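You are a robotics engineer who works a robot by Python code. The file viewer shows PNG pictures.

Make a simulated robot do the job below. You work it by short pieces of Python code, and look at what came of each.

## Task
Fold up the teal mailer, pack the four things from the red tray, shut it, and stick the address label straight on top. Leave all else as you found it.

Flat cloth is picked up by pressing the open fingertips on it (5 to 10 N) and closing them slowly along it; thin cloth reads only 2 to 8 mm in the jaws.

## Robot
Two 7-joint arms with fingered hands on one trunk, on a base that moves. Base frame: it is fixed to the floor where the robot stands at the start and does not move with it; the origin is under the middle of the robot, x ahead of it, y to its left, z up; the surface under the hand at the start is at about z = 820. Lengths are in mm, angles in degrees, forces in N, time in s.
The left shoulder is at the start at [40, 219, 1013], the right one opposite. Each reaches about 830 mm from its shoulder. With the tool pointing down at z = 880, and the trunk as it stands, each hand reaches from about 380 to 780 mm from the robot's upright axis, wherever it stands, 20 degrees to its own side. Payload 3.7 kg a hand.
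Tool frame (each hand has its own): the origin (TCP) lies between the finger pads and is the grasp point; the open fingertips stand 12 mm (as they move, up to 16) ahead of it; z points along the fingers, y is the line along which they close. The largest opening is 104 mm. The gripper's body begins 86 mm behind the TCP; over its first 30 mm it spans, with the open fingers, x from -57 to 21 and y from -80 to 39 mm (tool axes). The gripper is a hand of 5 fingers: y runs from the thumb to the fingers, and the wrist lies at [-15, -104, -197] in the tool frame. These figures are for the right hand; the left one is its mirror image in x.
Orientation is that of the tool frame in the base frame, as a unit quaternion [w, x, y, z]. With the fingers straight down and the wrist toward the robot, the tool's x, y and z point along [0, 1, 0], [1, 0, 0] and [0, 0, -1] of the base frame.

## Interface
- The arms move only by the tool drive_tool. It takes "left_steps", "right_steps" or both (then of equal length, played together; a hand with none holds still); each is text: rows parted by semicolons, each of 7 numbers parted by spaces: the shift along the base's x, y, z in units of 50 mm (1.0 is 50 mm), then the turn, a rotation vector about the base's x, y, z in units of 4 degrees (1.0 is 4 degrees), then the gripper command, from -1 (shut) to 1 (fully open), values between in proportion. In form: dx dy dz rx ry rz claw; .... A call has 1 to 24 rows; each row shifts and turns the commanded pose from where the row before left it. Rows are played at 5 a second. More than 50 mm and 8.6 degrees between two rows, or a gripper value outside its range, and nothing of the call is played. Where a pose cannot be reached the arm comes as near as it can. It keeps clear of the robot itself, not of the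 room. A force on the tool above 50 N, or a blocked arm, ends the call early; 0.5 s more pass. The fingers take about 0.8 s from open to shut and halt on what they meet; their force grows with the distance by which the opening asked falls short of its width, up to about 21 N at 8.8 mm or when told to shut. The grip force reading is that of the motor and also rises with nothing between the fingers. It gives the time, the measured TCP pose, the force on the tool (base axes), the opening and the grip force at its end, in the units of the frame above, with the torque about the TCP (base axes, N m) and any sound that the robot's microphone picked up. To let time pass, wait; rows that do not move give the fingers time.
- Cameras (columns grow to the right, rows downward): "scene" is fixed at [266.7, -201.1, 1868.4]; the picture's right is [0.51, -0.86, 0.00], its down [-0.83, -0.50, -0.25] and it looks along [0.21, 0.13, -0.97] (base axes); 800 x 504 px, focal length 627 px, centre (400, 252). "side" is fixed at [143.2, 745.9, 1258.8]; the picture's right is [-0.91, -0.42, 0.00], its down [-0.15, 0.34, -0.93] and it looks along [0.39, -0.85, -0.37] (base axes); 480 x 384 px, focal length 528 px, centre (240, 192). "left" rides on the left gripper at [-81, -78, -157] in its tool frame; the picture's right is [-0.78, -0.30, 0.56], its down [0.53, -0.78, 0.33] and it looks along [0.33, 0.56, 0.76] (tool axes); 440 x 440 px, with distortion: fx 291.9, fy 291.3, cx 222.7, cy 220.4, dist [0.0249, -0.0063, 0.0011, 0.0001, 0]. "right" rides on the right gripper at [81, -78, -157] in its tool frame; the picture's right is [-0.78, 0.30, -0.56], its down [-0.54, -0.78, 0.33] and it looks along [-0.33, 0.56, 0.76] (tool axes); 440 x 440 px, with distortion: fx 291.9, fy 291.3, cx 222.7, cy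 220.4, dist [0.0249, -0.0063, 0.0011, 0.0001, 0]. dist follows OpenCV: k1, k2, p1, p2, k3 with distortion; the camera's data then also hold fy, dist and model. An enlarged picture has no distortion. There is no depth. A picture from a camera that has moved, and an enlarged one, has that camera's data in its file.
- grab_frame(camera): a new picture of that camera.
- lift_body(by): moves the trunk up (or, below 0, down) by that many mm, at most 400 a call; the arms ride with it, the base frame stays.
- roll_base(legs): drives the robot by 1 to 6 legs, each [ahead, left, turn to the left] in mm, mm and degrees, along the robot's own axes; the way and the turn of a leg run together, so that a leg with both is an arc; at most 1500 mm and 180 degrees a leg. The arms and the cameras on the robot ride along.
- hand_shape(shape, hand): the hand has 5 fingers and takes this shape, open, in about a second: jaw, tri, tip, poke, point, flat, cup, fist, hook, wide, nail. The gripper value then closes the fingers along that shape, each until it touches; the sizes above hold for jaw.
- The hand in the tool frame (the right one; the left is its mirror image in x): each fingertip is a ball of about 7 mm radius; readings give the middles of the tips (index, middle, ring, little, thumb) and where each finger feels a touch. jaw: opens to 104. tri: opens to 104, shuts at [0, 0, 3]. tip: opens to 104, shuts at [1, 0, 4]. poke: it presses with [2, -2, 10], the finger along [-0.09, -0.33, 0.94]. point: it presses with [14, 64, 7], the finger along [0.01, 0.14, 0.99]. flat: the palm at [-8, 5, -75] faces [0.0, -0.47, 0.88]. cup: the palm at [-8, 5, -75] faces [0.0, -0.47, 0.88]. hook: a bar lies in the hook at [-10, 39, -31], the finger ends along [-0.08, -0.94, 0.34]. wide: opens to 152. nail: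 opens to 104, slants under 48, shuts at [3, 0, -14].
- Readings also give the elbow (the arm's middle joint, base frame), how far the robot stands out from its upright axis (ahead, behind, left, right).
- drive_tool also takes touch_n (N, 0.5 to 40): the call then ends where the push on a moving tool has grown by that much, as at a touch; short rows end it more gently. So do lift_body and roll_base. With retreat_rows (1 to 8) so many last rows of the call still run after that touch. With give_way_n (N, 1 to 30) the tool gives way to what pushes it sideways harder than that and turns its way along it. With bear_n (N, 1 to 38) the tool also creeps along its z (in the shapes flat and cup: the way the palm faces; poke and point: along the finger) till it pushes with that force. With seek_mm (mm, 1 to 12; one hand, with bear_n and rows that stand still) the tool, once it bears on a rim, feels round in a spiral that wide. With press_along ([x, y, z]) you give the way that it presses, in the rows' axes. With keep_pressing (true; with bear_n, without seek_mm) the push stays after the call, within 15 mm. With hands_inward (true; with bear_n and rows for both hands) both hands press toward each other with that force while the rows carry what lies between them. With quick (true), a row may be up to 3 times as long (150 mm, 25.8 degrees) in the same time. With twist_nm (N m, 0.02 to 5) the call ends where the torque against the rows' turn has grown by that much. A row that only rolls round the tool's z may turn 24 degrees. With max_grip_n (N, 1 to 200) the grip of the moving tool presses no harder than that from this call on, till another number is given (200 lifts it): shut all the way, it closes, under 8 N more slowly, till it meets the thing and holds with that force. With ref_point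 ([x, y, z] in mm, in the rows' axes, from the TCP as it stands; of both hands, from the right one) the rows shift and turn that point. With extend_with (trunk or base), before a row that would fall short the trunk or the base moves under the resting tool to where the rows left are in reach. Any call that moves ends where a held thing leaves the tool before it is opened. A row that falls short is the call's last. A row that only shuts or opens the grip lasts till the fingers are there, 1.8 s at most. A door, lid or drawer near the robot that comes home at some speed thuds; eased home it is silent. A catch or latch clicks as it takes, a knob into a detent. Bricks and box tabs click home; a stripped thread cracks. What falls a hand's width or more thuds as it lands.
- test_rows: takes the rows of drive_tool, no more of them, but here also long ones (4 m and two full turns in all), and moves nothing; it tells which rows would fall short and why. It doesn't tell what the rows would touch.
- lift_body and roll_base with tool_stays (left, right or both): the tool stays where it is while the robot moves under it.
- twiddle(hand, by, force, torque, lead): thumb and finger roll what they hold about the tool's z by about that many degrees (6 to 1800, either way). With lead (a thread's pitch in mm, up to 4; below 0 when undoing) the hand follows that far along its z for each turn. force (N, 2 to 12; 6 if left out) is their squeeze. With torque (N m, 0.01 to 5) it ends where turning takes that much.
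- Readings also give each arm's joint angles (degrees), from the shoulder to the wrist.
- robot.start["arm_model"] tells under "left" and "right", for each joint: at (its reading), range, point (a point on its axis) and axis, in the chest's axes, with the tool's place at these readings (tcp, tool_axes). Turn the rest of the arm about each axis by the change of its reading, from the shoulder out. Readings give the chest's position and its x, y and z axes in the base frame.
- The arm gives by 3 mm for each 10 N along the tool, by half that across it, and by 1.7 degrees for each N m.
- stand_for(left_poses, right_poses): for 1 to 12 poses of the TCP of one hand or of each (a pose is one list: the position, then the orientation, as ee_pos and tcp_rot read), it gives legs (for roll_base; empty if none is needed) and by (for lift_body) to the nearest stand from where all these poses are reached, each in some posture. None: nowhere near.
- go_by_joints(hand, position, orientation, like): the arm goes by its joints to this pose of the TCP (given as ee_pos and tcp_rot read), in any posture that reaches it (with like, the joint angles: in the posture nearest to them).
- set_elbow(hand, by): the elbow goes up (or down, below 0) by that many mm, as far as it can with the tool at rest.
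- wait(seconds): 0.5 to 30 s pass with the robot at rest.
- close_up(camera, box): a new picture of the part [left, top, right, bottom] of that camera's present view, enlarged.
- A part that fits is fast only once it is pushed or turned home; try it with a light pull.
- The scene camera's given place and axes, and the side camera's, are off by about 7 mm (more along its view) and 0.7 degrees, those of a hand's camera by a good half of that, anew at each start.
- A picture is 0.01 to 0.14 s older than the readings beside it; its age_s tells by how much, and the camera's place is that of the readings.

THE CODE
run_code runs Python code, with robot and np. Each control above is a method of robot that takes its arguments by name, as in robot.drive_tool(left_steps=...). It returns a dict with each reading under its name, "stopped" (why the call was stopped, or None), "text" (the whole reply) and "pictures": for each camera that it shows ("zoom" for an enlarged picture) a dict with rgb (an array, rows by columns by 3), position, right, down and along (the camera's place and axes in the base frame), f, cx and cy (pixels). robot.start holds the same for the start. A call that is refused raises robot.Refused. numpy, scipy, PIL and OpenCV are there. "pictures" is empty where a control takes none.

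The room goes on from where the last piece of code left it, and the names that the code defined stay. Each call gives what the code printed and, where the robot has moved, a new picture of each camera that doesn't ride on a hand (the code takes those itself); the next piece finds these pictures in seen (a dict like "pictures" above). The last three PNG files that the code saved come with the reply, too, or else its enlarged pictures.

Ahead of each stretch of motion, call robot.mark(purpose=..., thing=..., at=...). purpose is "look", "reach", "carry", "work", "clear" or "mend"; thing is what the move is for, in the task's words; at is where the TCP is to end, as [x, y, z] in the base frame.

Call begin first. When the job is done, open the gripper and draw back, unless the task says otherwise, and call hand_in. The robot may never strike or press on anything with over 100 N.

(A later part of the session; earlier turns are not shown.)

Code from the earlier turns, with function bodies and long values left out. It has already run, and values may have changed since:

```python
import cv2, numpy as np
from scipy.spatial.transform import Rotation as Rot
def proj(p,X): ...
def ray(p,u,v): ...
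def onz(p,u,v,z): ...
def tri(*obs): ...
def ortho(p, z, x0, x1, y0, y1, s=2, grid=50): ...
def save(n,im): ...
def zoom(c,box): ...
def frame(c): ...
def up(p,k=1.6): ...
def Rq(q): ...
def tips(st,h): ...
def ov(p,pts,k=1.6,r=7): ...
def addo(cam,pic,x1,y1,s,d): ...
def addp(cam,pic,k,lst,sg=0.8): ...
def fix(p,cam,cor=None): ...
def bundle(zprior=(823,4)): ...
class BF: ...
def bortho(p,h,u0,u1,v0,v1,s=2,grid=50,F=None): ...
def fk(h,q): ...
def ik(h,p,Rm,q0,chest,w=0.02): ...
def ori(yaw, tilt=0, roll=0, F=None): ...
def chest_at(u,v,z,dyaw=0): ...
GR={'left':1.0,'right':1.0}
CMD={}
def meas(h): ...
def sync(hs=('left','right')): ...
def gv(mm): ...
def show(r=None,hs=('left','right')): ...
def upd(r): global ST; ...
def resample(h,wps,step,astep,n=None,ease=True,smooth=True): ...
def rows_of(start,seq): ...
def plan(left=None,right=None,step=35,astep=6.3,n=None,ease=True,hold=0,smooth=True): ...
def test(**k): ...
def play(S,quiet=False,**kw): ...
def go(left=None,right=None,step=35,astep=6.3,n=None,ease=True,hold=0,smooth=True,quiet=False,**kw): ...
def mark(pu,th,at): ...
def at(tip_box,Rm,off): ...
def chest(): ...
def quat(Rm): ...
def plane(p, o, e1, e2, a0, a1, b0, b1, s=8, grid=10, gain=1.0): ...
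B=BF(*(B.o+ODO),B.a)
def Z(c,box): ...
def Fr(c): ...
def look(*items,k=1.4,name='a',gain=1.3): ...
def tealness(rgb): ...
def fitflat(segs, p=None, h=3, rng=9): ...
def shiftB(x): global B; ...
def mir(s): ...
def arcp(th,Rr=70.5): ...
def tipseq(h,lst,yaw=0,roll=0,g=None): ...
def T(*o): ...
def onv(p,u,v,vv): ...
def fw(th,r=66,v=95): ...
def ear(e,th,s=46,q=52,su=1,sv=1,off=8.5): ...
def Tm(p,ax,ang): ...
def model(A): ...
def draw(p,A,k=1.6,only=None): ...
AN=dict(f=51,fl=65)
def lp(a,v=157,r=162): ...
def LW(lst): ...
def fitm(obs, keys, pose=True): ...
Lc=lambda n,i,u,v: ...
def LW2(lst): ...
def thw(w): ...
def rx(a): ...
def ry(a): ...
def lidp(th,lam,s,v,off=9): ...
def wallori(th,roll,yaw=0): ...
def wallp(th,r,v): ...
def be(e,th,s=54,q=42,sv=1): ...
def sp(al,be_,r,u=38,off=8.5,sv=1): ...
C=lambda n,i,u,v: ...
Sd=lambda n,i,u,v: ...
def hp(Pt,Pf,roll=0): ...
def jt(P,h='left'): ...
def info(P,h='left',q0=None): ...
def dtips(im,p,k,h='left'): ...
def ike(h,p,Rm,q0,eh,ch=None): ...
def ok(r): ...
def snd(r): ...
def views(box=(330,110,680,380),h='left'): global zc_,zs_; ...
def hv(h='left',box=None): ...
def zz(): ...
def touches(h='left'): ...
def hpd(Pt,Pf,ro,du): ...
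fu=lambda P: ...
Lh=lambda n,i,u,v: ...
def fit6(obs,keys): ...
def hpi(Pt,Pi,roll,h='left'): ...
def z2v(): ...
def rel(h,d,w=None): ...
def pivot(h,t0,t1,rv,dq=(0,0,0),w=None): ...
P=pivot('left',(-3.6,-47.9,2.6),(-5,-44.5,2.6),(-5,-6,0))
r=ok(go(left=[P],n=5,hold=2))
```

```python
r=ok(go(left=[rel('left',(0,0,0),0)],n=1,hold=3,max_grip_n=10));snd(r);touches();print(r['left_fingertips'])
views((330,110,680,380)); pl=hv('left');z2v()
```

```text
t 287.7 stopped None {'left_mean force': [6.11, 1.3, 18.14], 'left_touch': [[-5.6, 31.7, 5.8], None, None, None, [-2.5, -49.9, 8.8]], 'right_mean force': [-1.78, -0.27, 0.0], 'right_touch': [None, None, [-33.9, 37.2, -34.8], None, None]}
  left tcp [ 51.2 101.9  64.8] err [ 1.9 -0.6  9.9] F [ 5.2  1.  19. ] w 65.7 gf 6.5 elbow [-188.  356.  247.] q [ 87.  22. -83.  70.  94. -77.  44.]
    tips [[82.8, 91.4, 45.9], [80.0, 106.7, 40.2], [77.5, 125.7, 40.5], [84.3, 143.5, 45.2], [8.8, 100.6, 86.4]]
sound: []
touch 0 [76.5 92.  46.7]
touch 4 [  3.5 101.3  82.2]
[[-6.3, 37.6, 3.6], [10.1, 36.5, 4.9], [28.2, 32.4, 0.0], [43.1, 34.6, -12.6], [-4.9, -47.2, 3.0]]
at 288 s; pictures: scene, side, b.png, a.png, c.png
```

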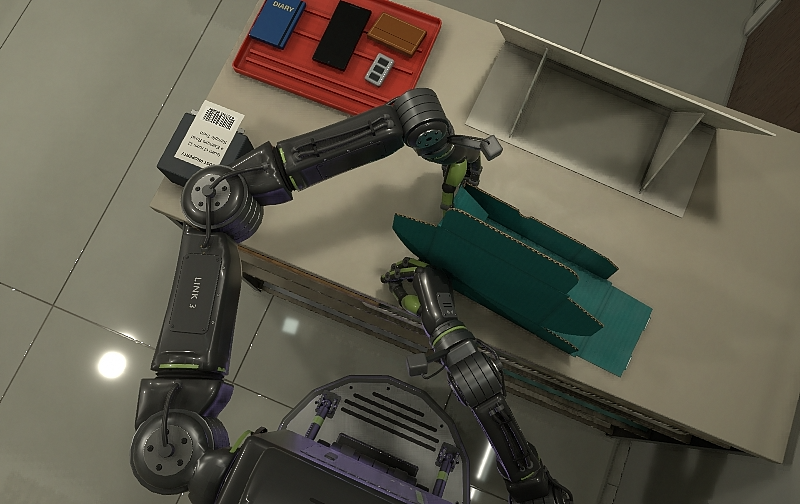

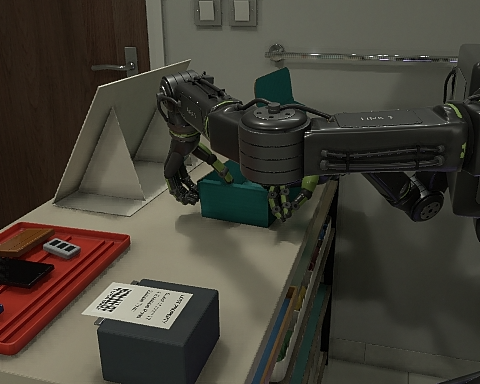

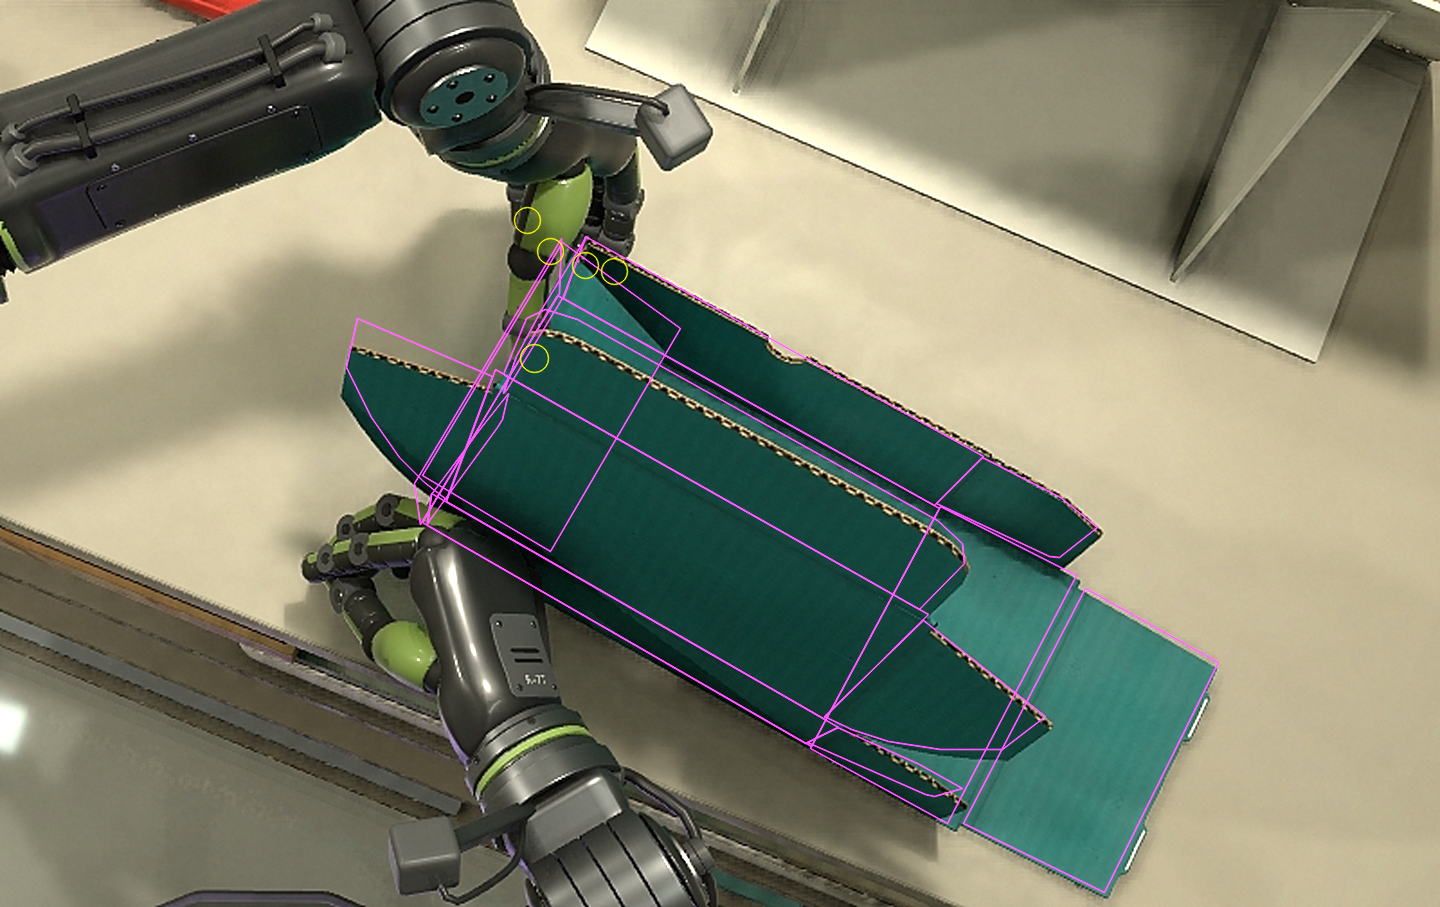

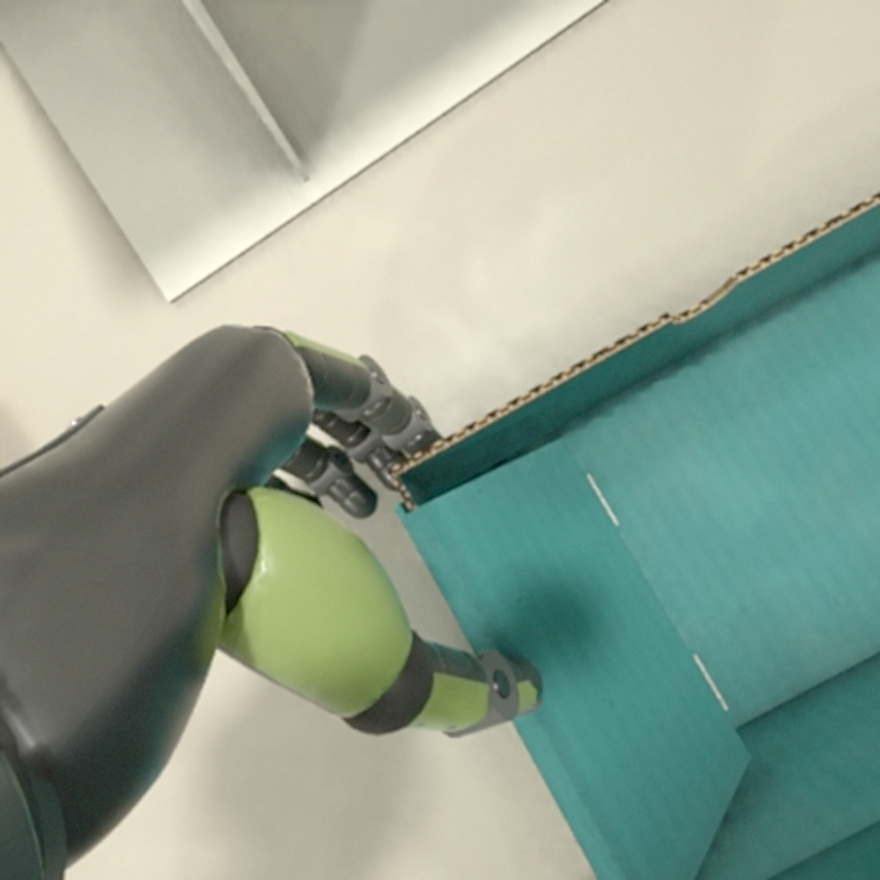

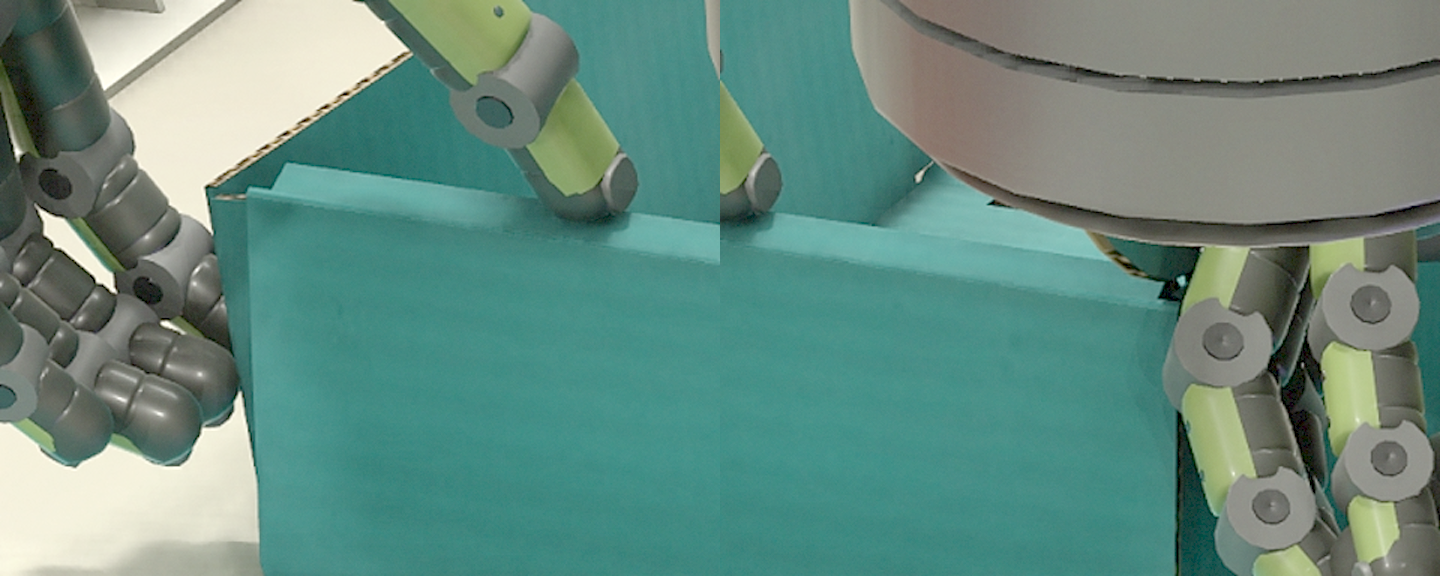

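```python
r=ok(go(left=[rel('left',(0,0,0),0)],n=1,hold=3,max_grip_n=18));snd(r);touches();print(r['left_fingertips'])
views((330,110,680,380)); pl=hv('left');z2v()
```

```text
t 288.6 stopped None {'left_mean force': [5.83, 1.18, 18.3], 'left_touch': [[-4.9, 32.1, 6.2], None, None, None, [-3.0, -51.0, 8.5]], 'right_mean force': [-1.5, -0.41, -0.1], 'right_touch': [None, None, [-33.7, 36.5, -34.9], None, None]}
  left tcp [ 51.1 101.9  64.8] err [ 1.8 -0.6  9.9] F [ 6.   0.9 18.2] w 65.7 gf 6.8 elbow [-188.  356.  247.] q [ 87.  22. -83.  70.  94. -77.  44.]
    tips [[82.7, 91.4, 45.9], [79.9, 106.7, 40.2], [77.4, 125.7, 40.5], [84.2, 143.5, 45.2], [8.7, 100.6, 86.4]]
sound: []
touch 0 [76.5 92.5 45.9]
touch 4 [  2.6 101.   83.1]
[[-6.3, 37.6, 3.6], [10.1, 36.5, 4.9], [28.2, 32.4, 0.0], [43.1, 34.6, -12.6], [-4.9, -47.2, 3.0]]
at 289 s; pictures: scene, side, b.png, a.png, c.png
```

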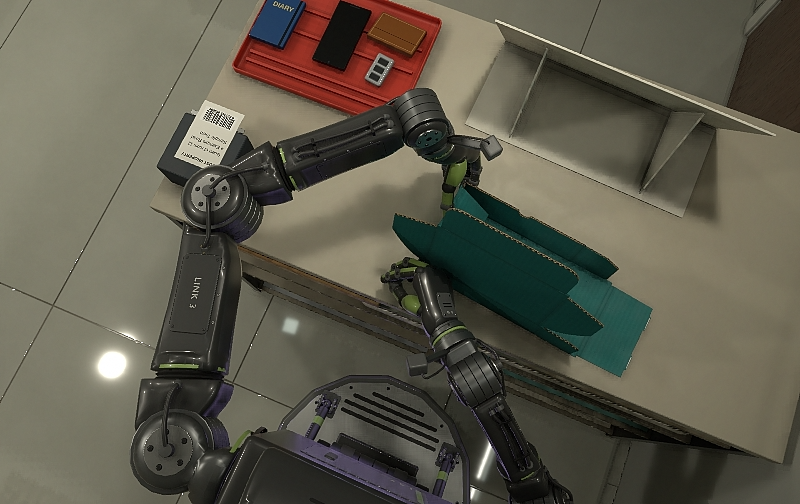

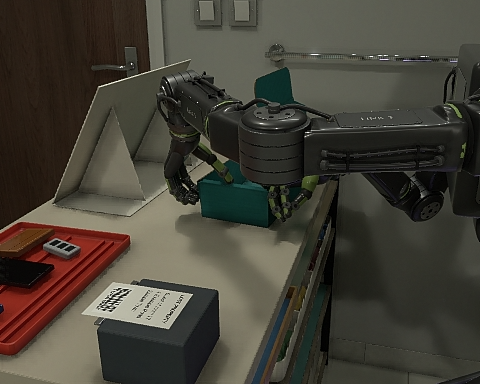

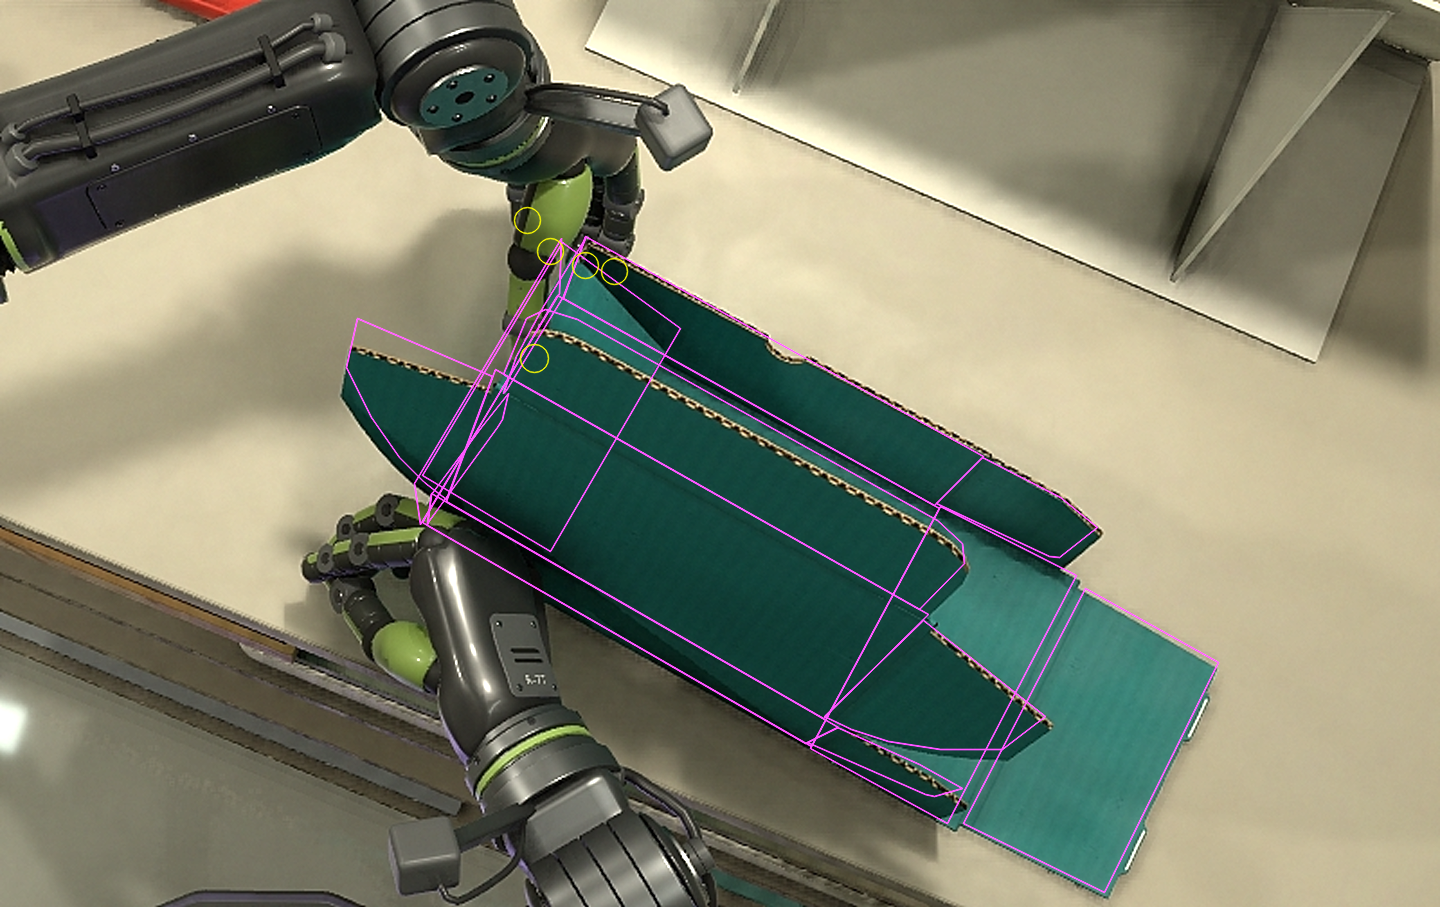

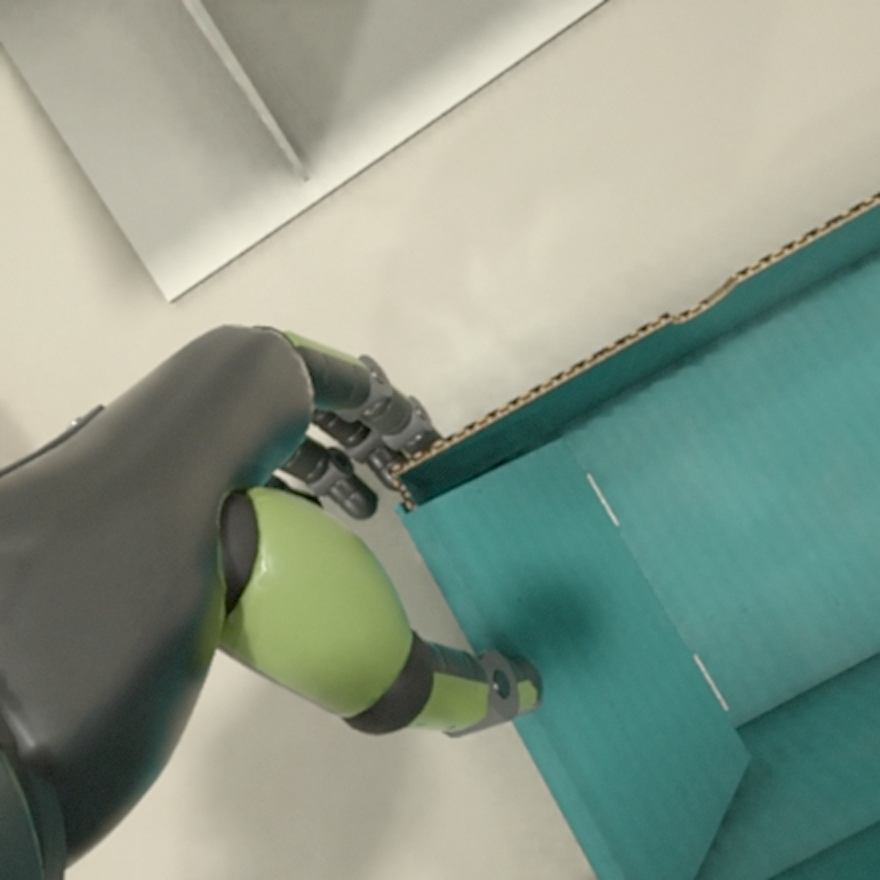

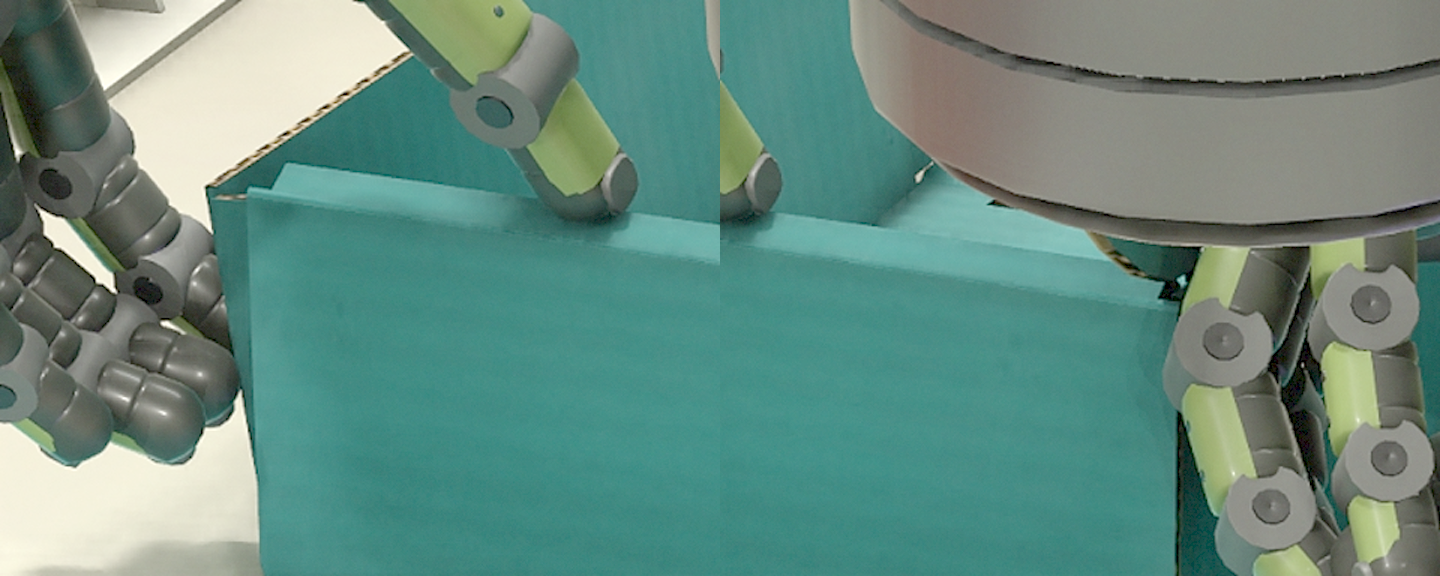

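```python
pl=Fr('left');AN.update(ol=91,sl=68,il=70,f=84,b=87)
Lh=lambda n,i,u,v:(pl,2,n,i,u,v)
z2=Z('side',[185,165,235,215]);z3=Z('side',[235,165,285,215])
S2=lambda n,i,u,v:(z2,1.5,n,i,u,v);S3=lambda n,i,u,v:(z3,1.5,n,i,u-720,v)
fitm([Sd('ol',0,437,640),Sd('ol',3,872,716),S2('ol',1,252,190),S3('ol',2,1174,303),C('ir',2,1107,892),C('ir',1,1216,665),C('f',2,980,458),C('f',1,586,240),S2('f',1,208,187),C('il',1,664,352),C('or',1,1072,575)],['f','ol','il','or'])
show()
save('a',dtips(np.clip(draw(pl,AN,2,['ol','il','f','base'])*1.8,0,255).astype(np.uint8),pl,2,'left'))
save('b',np.clip(draw(z2,AN,3,['ol','il','f','fl'])*1.8,0,255))
```

```text
shift [-0.8 -0.1  0.3] {'f': 84.8, 'ol': 98.2, 'il': 63.1, 'or': 5.7} res [0.8, -1.3, 0.6, -0.1, -0.4, -1.4, -0.9, -0.4, -1.9, 0.3, 0.0, -1.4, 0.5, 0.3, -1.9, 0.2, -1.3, 0.5, -0.1, 0.8, 1.4, 0.1]
t 288.6 stopped None {'left_mean force': [5.83, 1.18, 18.3], 'left_touch': [[-4.9, 32.1, 6.2], None, None, None, [-3.0, -51.0, 8.5]], 'right_mean force': [-1.5, -0.41, -0.1], 'right_touch': [None, None, [-33.7, 36.5, -34.9], None, None]}
  left tcp [ 52.4 101.7  64.8] err [ 1.8 -0.6  9.9] F [ 6.   0.9 18.2] w 65.7 gf 6.8 elbow [-186.  357.  247.] q [ 87.  22. -83.  70.  94. -77.  44.]
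    tips [[83.9, 91.1, 45.9], [81.2, 106.4, 40.2], [78.7, 125.4, 40.5], [85.7, 143.1, 45.2], [10.0, 100.6, 86.4]]
  right tcp [-126.5  136.    53.7] err [-0.8  0.9  0.3] F [-1.4 -1.   0.1] w 0.2 gf 20.7 elbow [-315. -266.  -35.] q [ 14.  14. -41. 131.  20. -58.  53.]
    tips [[-128.5, 140.4, 54.3], [-115.4, 135.6, 44.3], [-111.2, 122.0, 34.8], [-102.0, 105.6, 33.2], [-121.7, 134.4, 50.5]]
at 289 s; pictures: a.png, b.png
```

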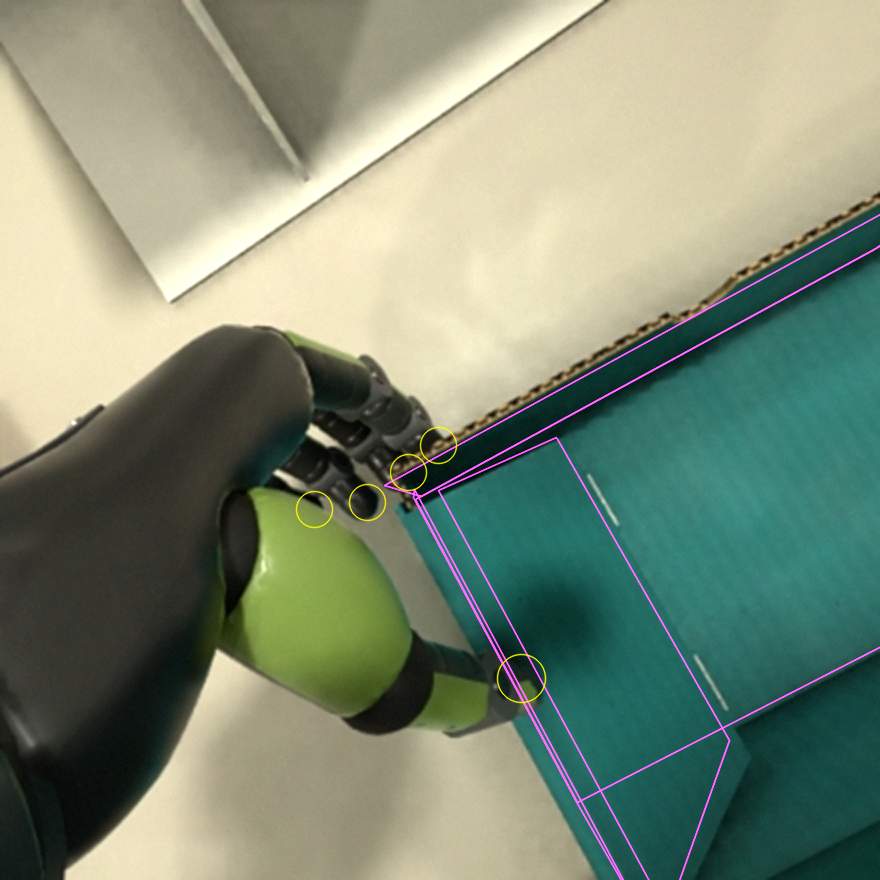

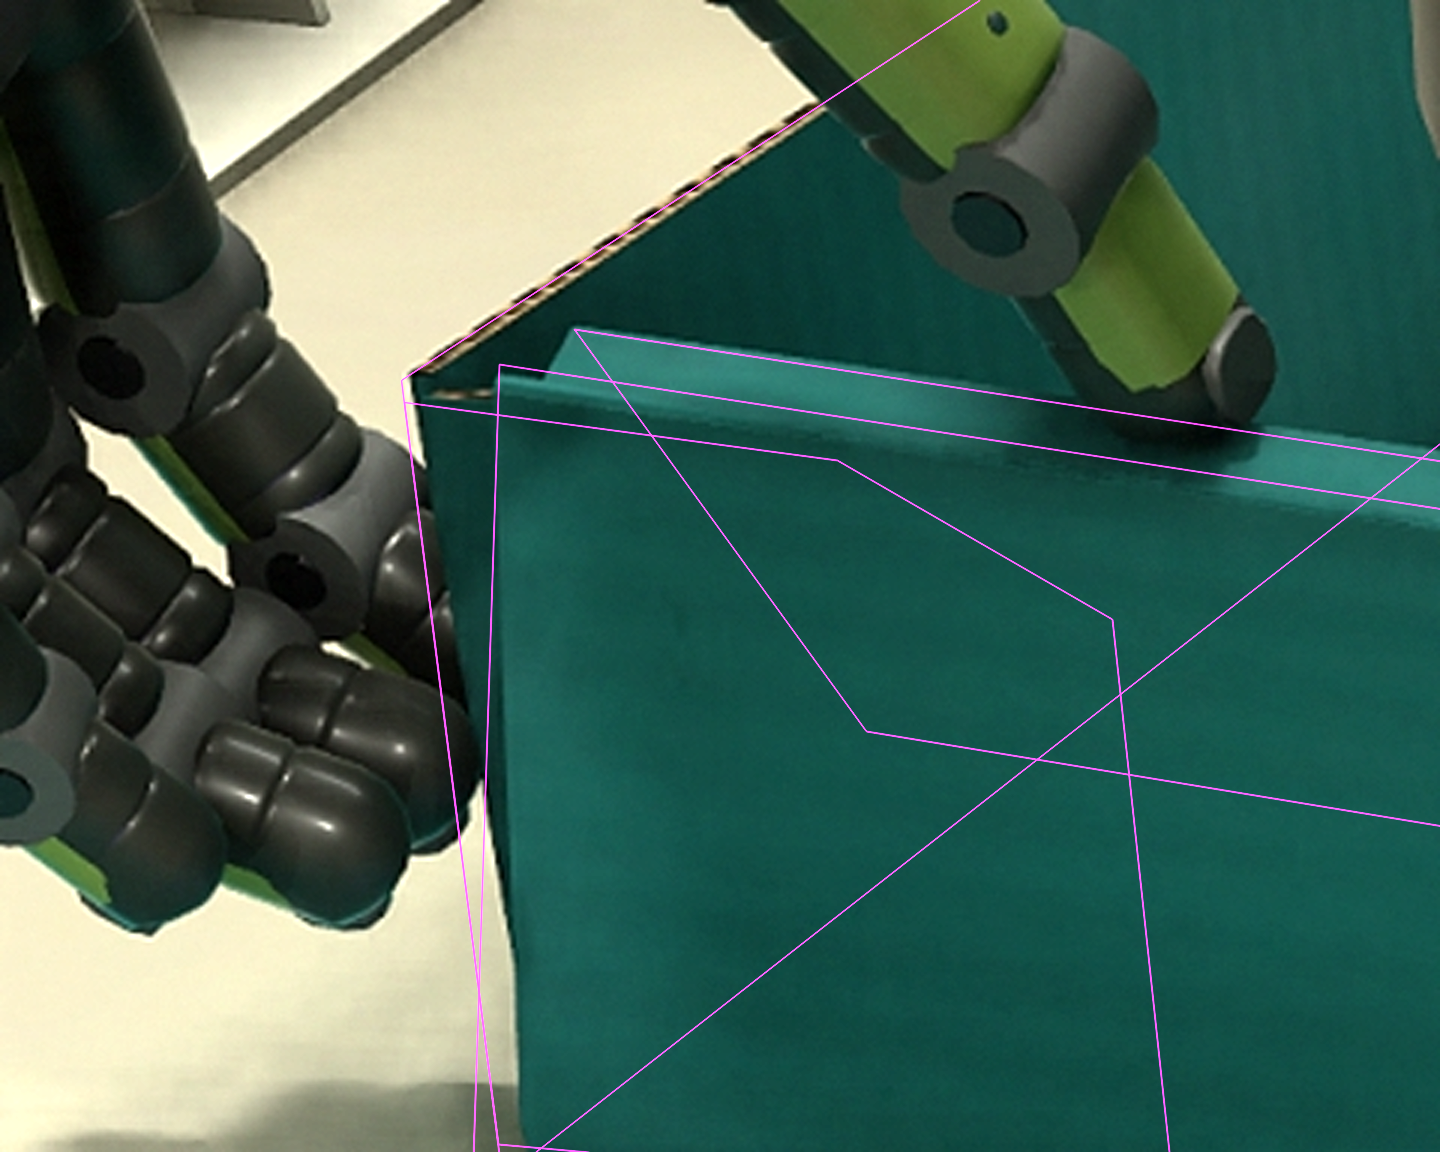

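```python
zq=Z('side',[185,160,285,240]);save('b',np.clip(255*(up(zq,3)/255.)**.55*1.3,0,255))
print(zq['rgb'].shape)
```

```text
(384, 480, 3)
at 289 s; pictures: b.png
```

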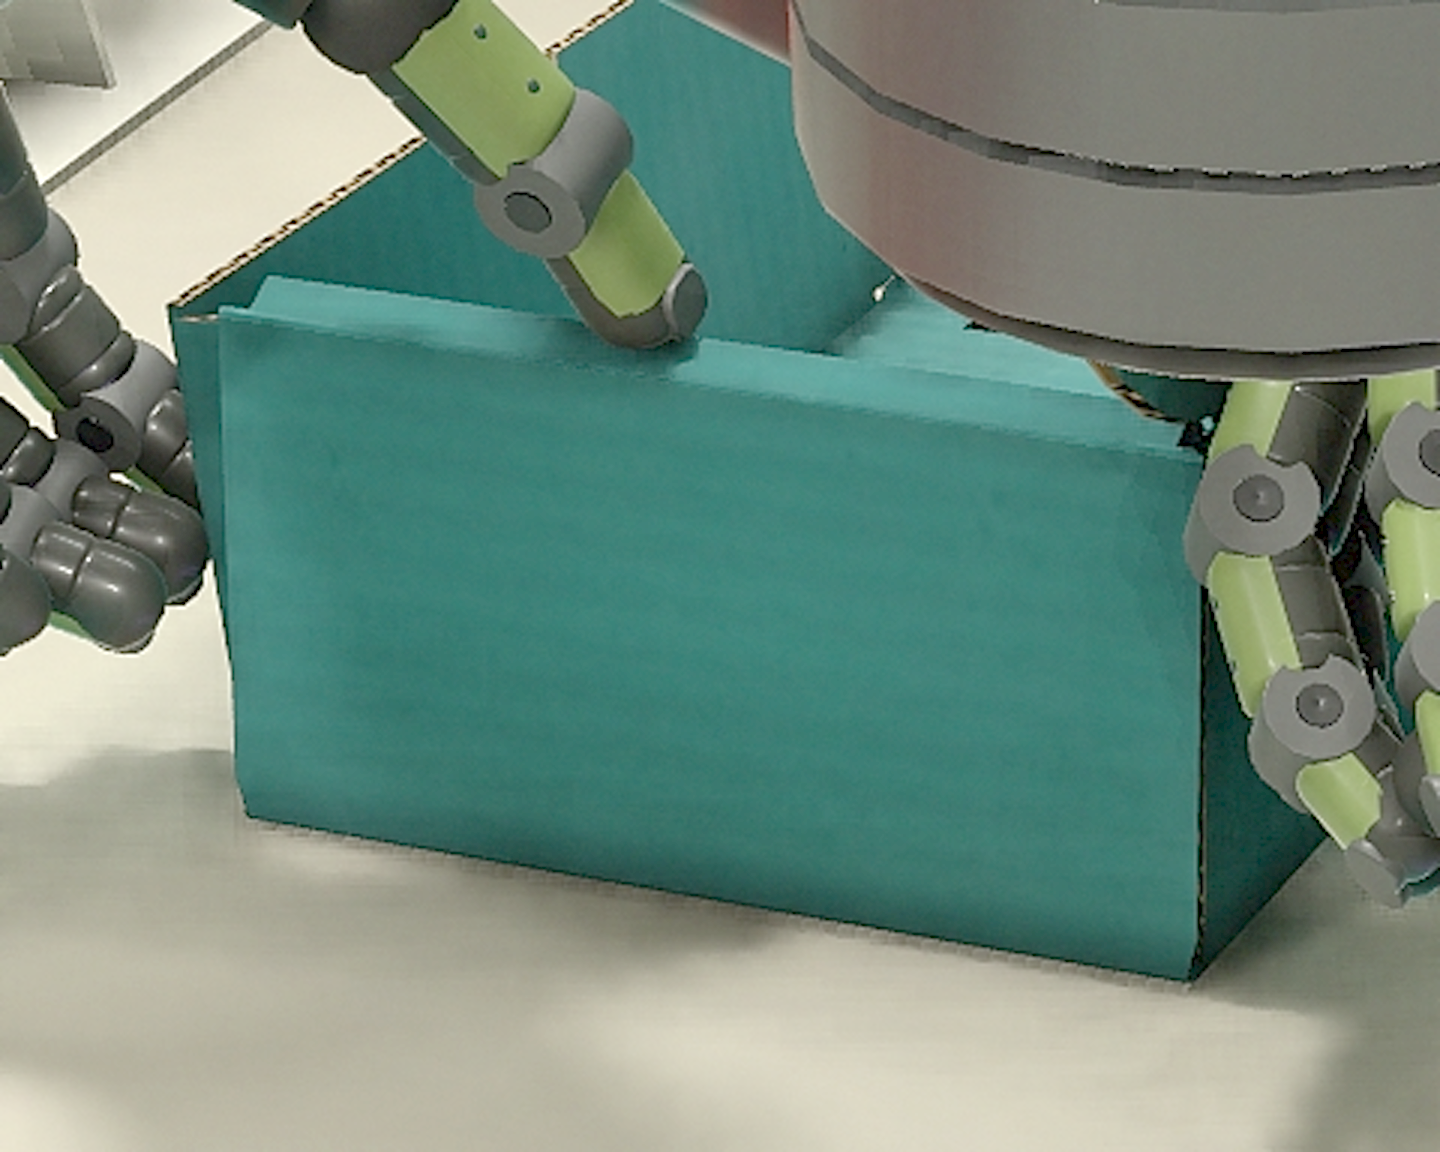

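```python
Sq=lambda n,i,u,v:(zq,3,n,i,u,v)
AN.update(ol=90,sl=68,il=70)
fitm([Sq('ol',0,243,805),Sq('ol',3,1200,968),Sq('ol',1,224,311),Sq('ol',2,1203,452),Sq('f',1,175,306),C('ir',2,1107,892),C('ir',1,1216,665),C('f',2,980,458),C('f',1,586,240),C('il',1,664,352),C('or',1,1072,575)],['f','il','or'])
show();print(B.o,B.a)
save('a',dtips(np.clip(draw(pl,AN,2,['ol','il','f','base'])*1.8,0,255).astype(np.uint8),pl,2,'left'))
save('b',np.clip(draw(zq,AN,3,['ol','il','f','fl','bl'])*1.8,0,255))
```

```text
shift [-2.  -3.7  1.1] {'f': 82.5, 'il': 61.7, 'or': 1.2} res [-0.6, 1.2, -0.3, 1.6, -0.7, 0.9, 0.1, 1.2, 0.1, 0.2, 0.3, 1.1, -0.6, -0.6, 3.7, -1.1, -0.5, 2.3, -0.0, 0.1, 2.6, 1.3]
t 288.6 stopped None {'left_mean force': [5.83, 1.18, 18.3], 'left_touch': [[-4.9, 32.1, 6.2], None, None, None, [-3.0, -51.0, 8.5]], 'right_mean force': [-1.5, -0.41, -0.1], 'right_touch': [None, None, [-33.7, 36.5, -34.9], None, None]}
  left tcp [ 56.3 104.4  64.8] err [ 1.8 -0.7  9.9] F [ 6.   0.8 18.2] w 65.7 gf 6.8 elbow [-177.  364.  247.] q [ 87.  22. -83.  70.  94. -77.  44.]
    tips [[87.6, 93.2, 45.9], [85.2, 108.5, 40.2], [83.1, 127.6, 40.5], [90.4, 145.2, 45.2], [13.9, 104.1, 86.4]]
  right tcp [-121.9  142.    53.7] err [-0.8  0.9  0.3] F [-1.4 -1.   0.1] w 0.2 gf 20.7 elbow [-318. -257.  -35.] q [ 14.  14. -41. 131.  20. -58.  53.]
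    tips [[-123.8, 146.4, 54.3], [-110.8, 141.4, 44.3], [-106.8, 127.7, 34.8], [-98.0, 111.2, 33.2], [-117.1, 140.3, 50.5]]
[ 554.2 -230.1  818.3] 1.1239699137803596
at 289 s; pictures: a.png, b.png
```

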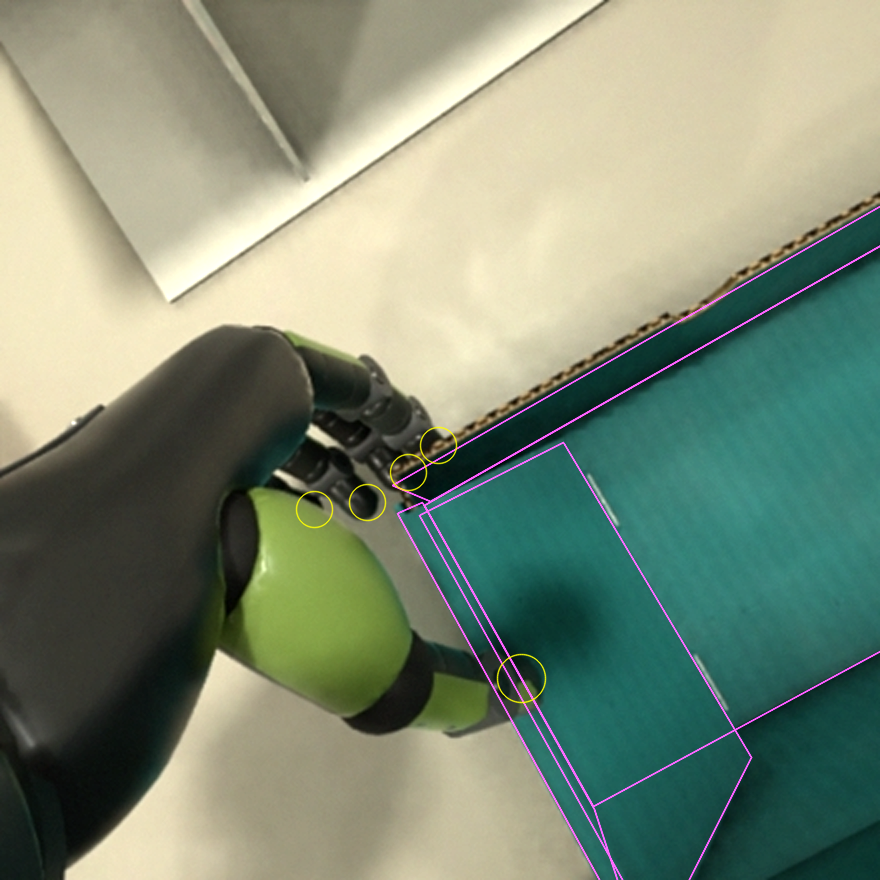

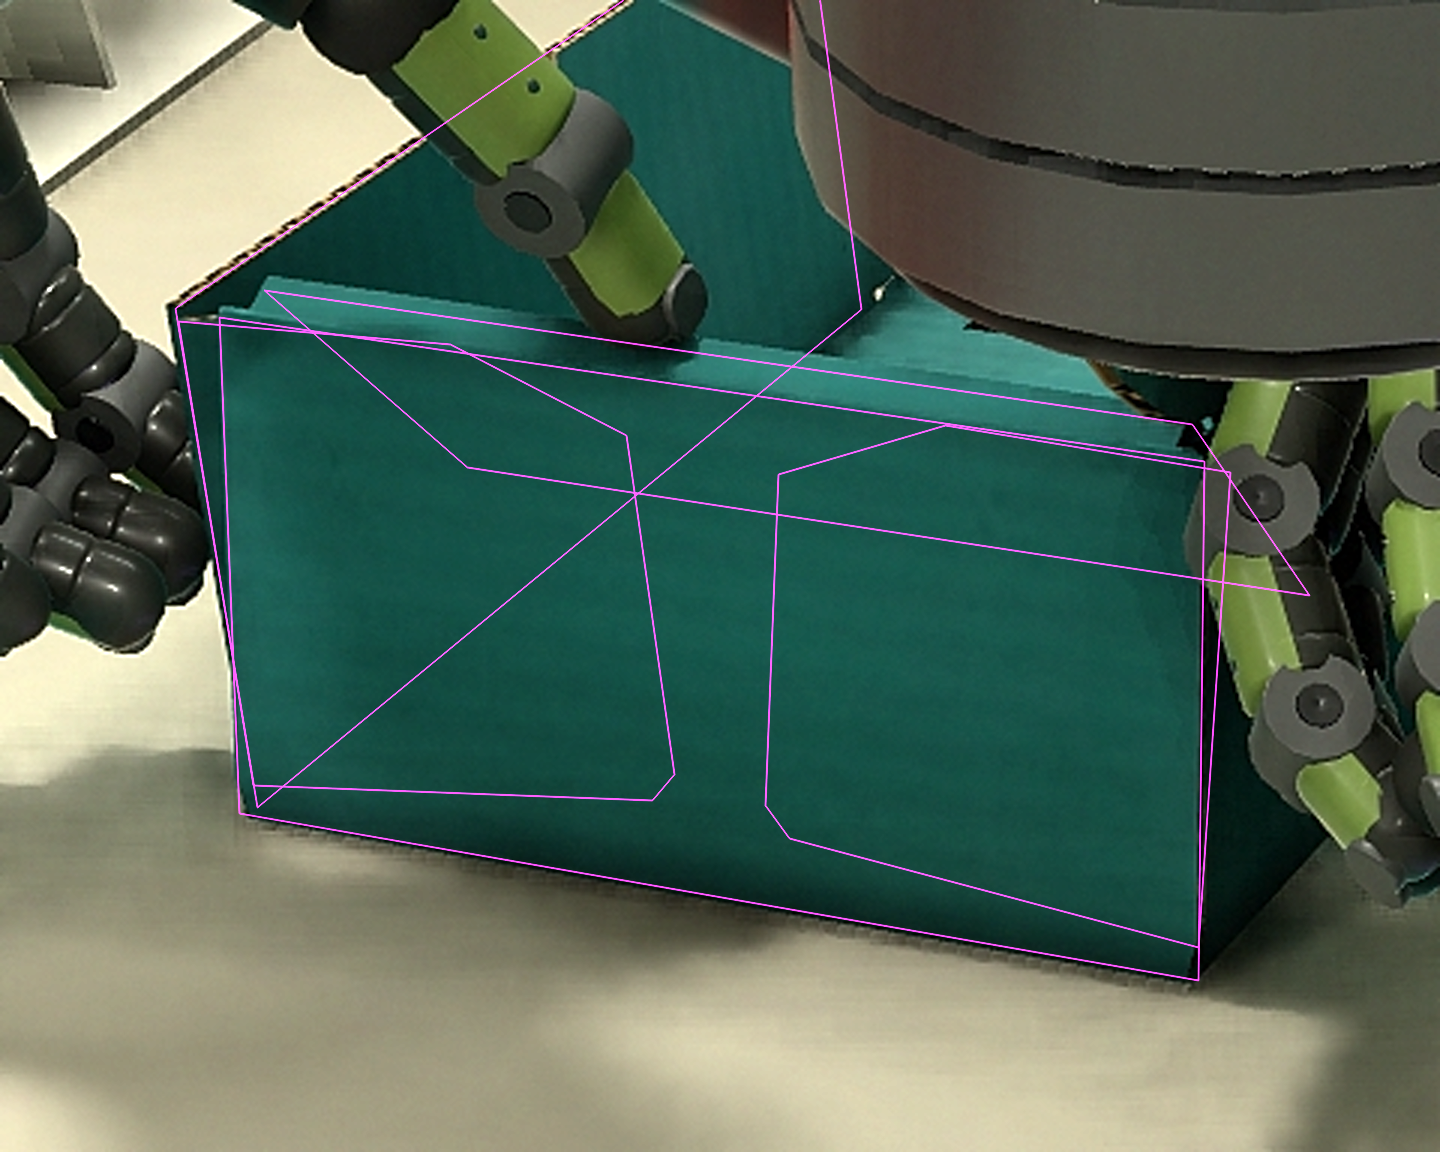

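```python
P=pivot('left',(-4.9,-47.2,3),(-4.9,-47.2,3),(0,8,0),(-2,0,-2),0)
r=ok(go(left=[P],right=[rel('right',(3,0,0),0)],n=6,hold=2));snd(r);touches();print(r['left_fingertips'])
def zqv():
    global zq;zq=Z('side',[185,160,285,240]);save('b',np.clip(255*(up(zq,2.4)/255.)**.55*1.3,0,255))
zqv(); pl=hv('left')
```

```text
t 290.3 stopped None {'left_mean force': [10.37, 0.54, 19.95], 'left_touch': [[-5.1, 30.6, 7.3], [11.9, 34.2, 8.7], None, None, [-3.0, -47.4, 7.0]], 'right_mean force': [-6.28, -0.1, -0.77], 'right_touch': [None, None, [-34.3, 35.6, -46.7], None, None]}
  left tcp [ 52.9 104.1  59.1] err [ 3.6 -1.  11.9] F [11.1  0.9 20.2] w 66.2 gf 5.0 elbow [-168.  345.  254.] q [ 87.  18. -83.  61.  98. -82.  41.]
    tips [[79.6, 92.9, 37.0], [78.5, 108.1, 31.1], [76.5, 127.2, 31.6], [84.3, 144.5, 35.6], [14.1, 102.5, 86.0]]
  right tcp [-119.5  142.7   52.7] err [-1.4  1.6 -0.7] F [-6.7 -0.9 -0.7] w 0.2 gf 21.3 elbow [-318. -257.  -32.] q [ 14.  14. -41. 130.  20. -58.  53.]
    tips [[-121.4, 147.1, 53.3], [-108.4, 142.1, 43.3], [-107.3, 127.1, 35.1], [-95.6, 111.8, 32.2], [-114.7, 141.0, 49.5]]
sound: []
touch 0 [73.7 93.6 37.4]
touch 1 [ 74.3 108.9  29. ]
touch 4 [ 10.9 104.5  82.3]
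[[-6.2, 35.6, 4.3], [10.1, 36.5, 4.9], [28.2, 32.4, 0.0], [42.7, 34.4, -12.8], [-6.3, -46.7, 2.9]]
at 290 s; pictures: scene, side, b.png, a.png
```

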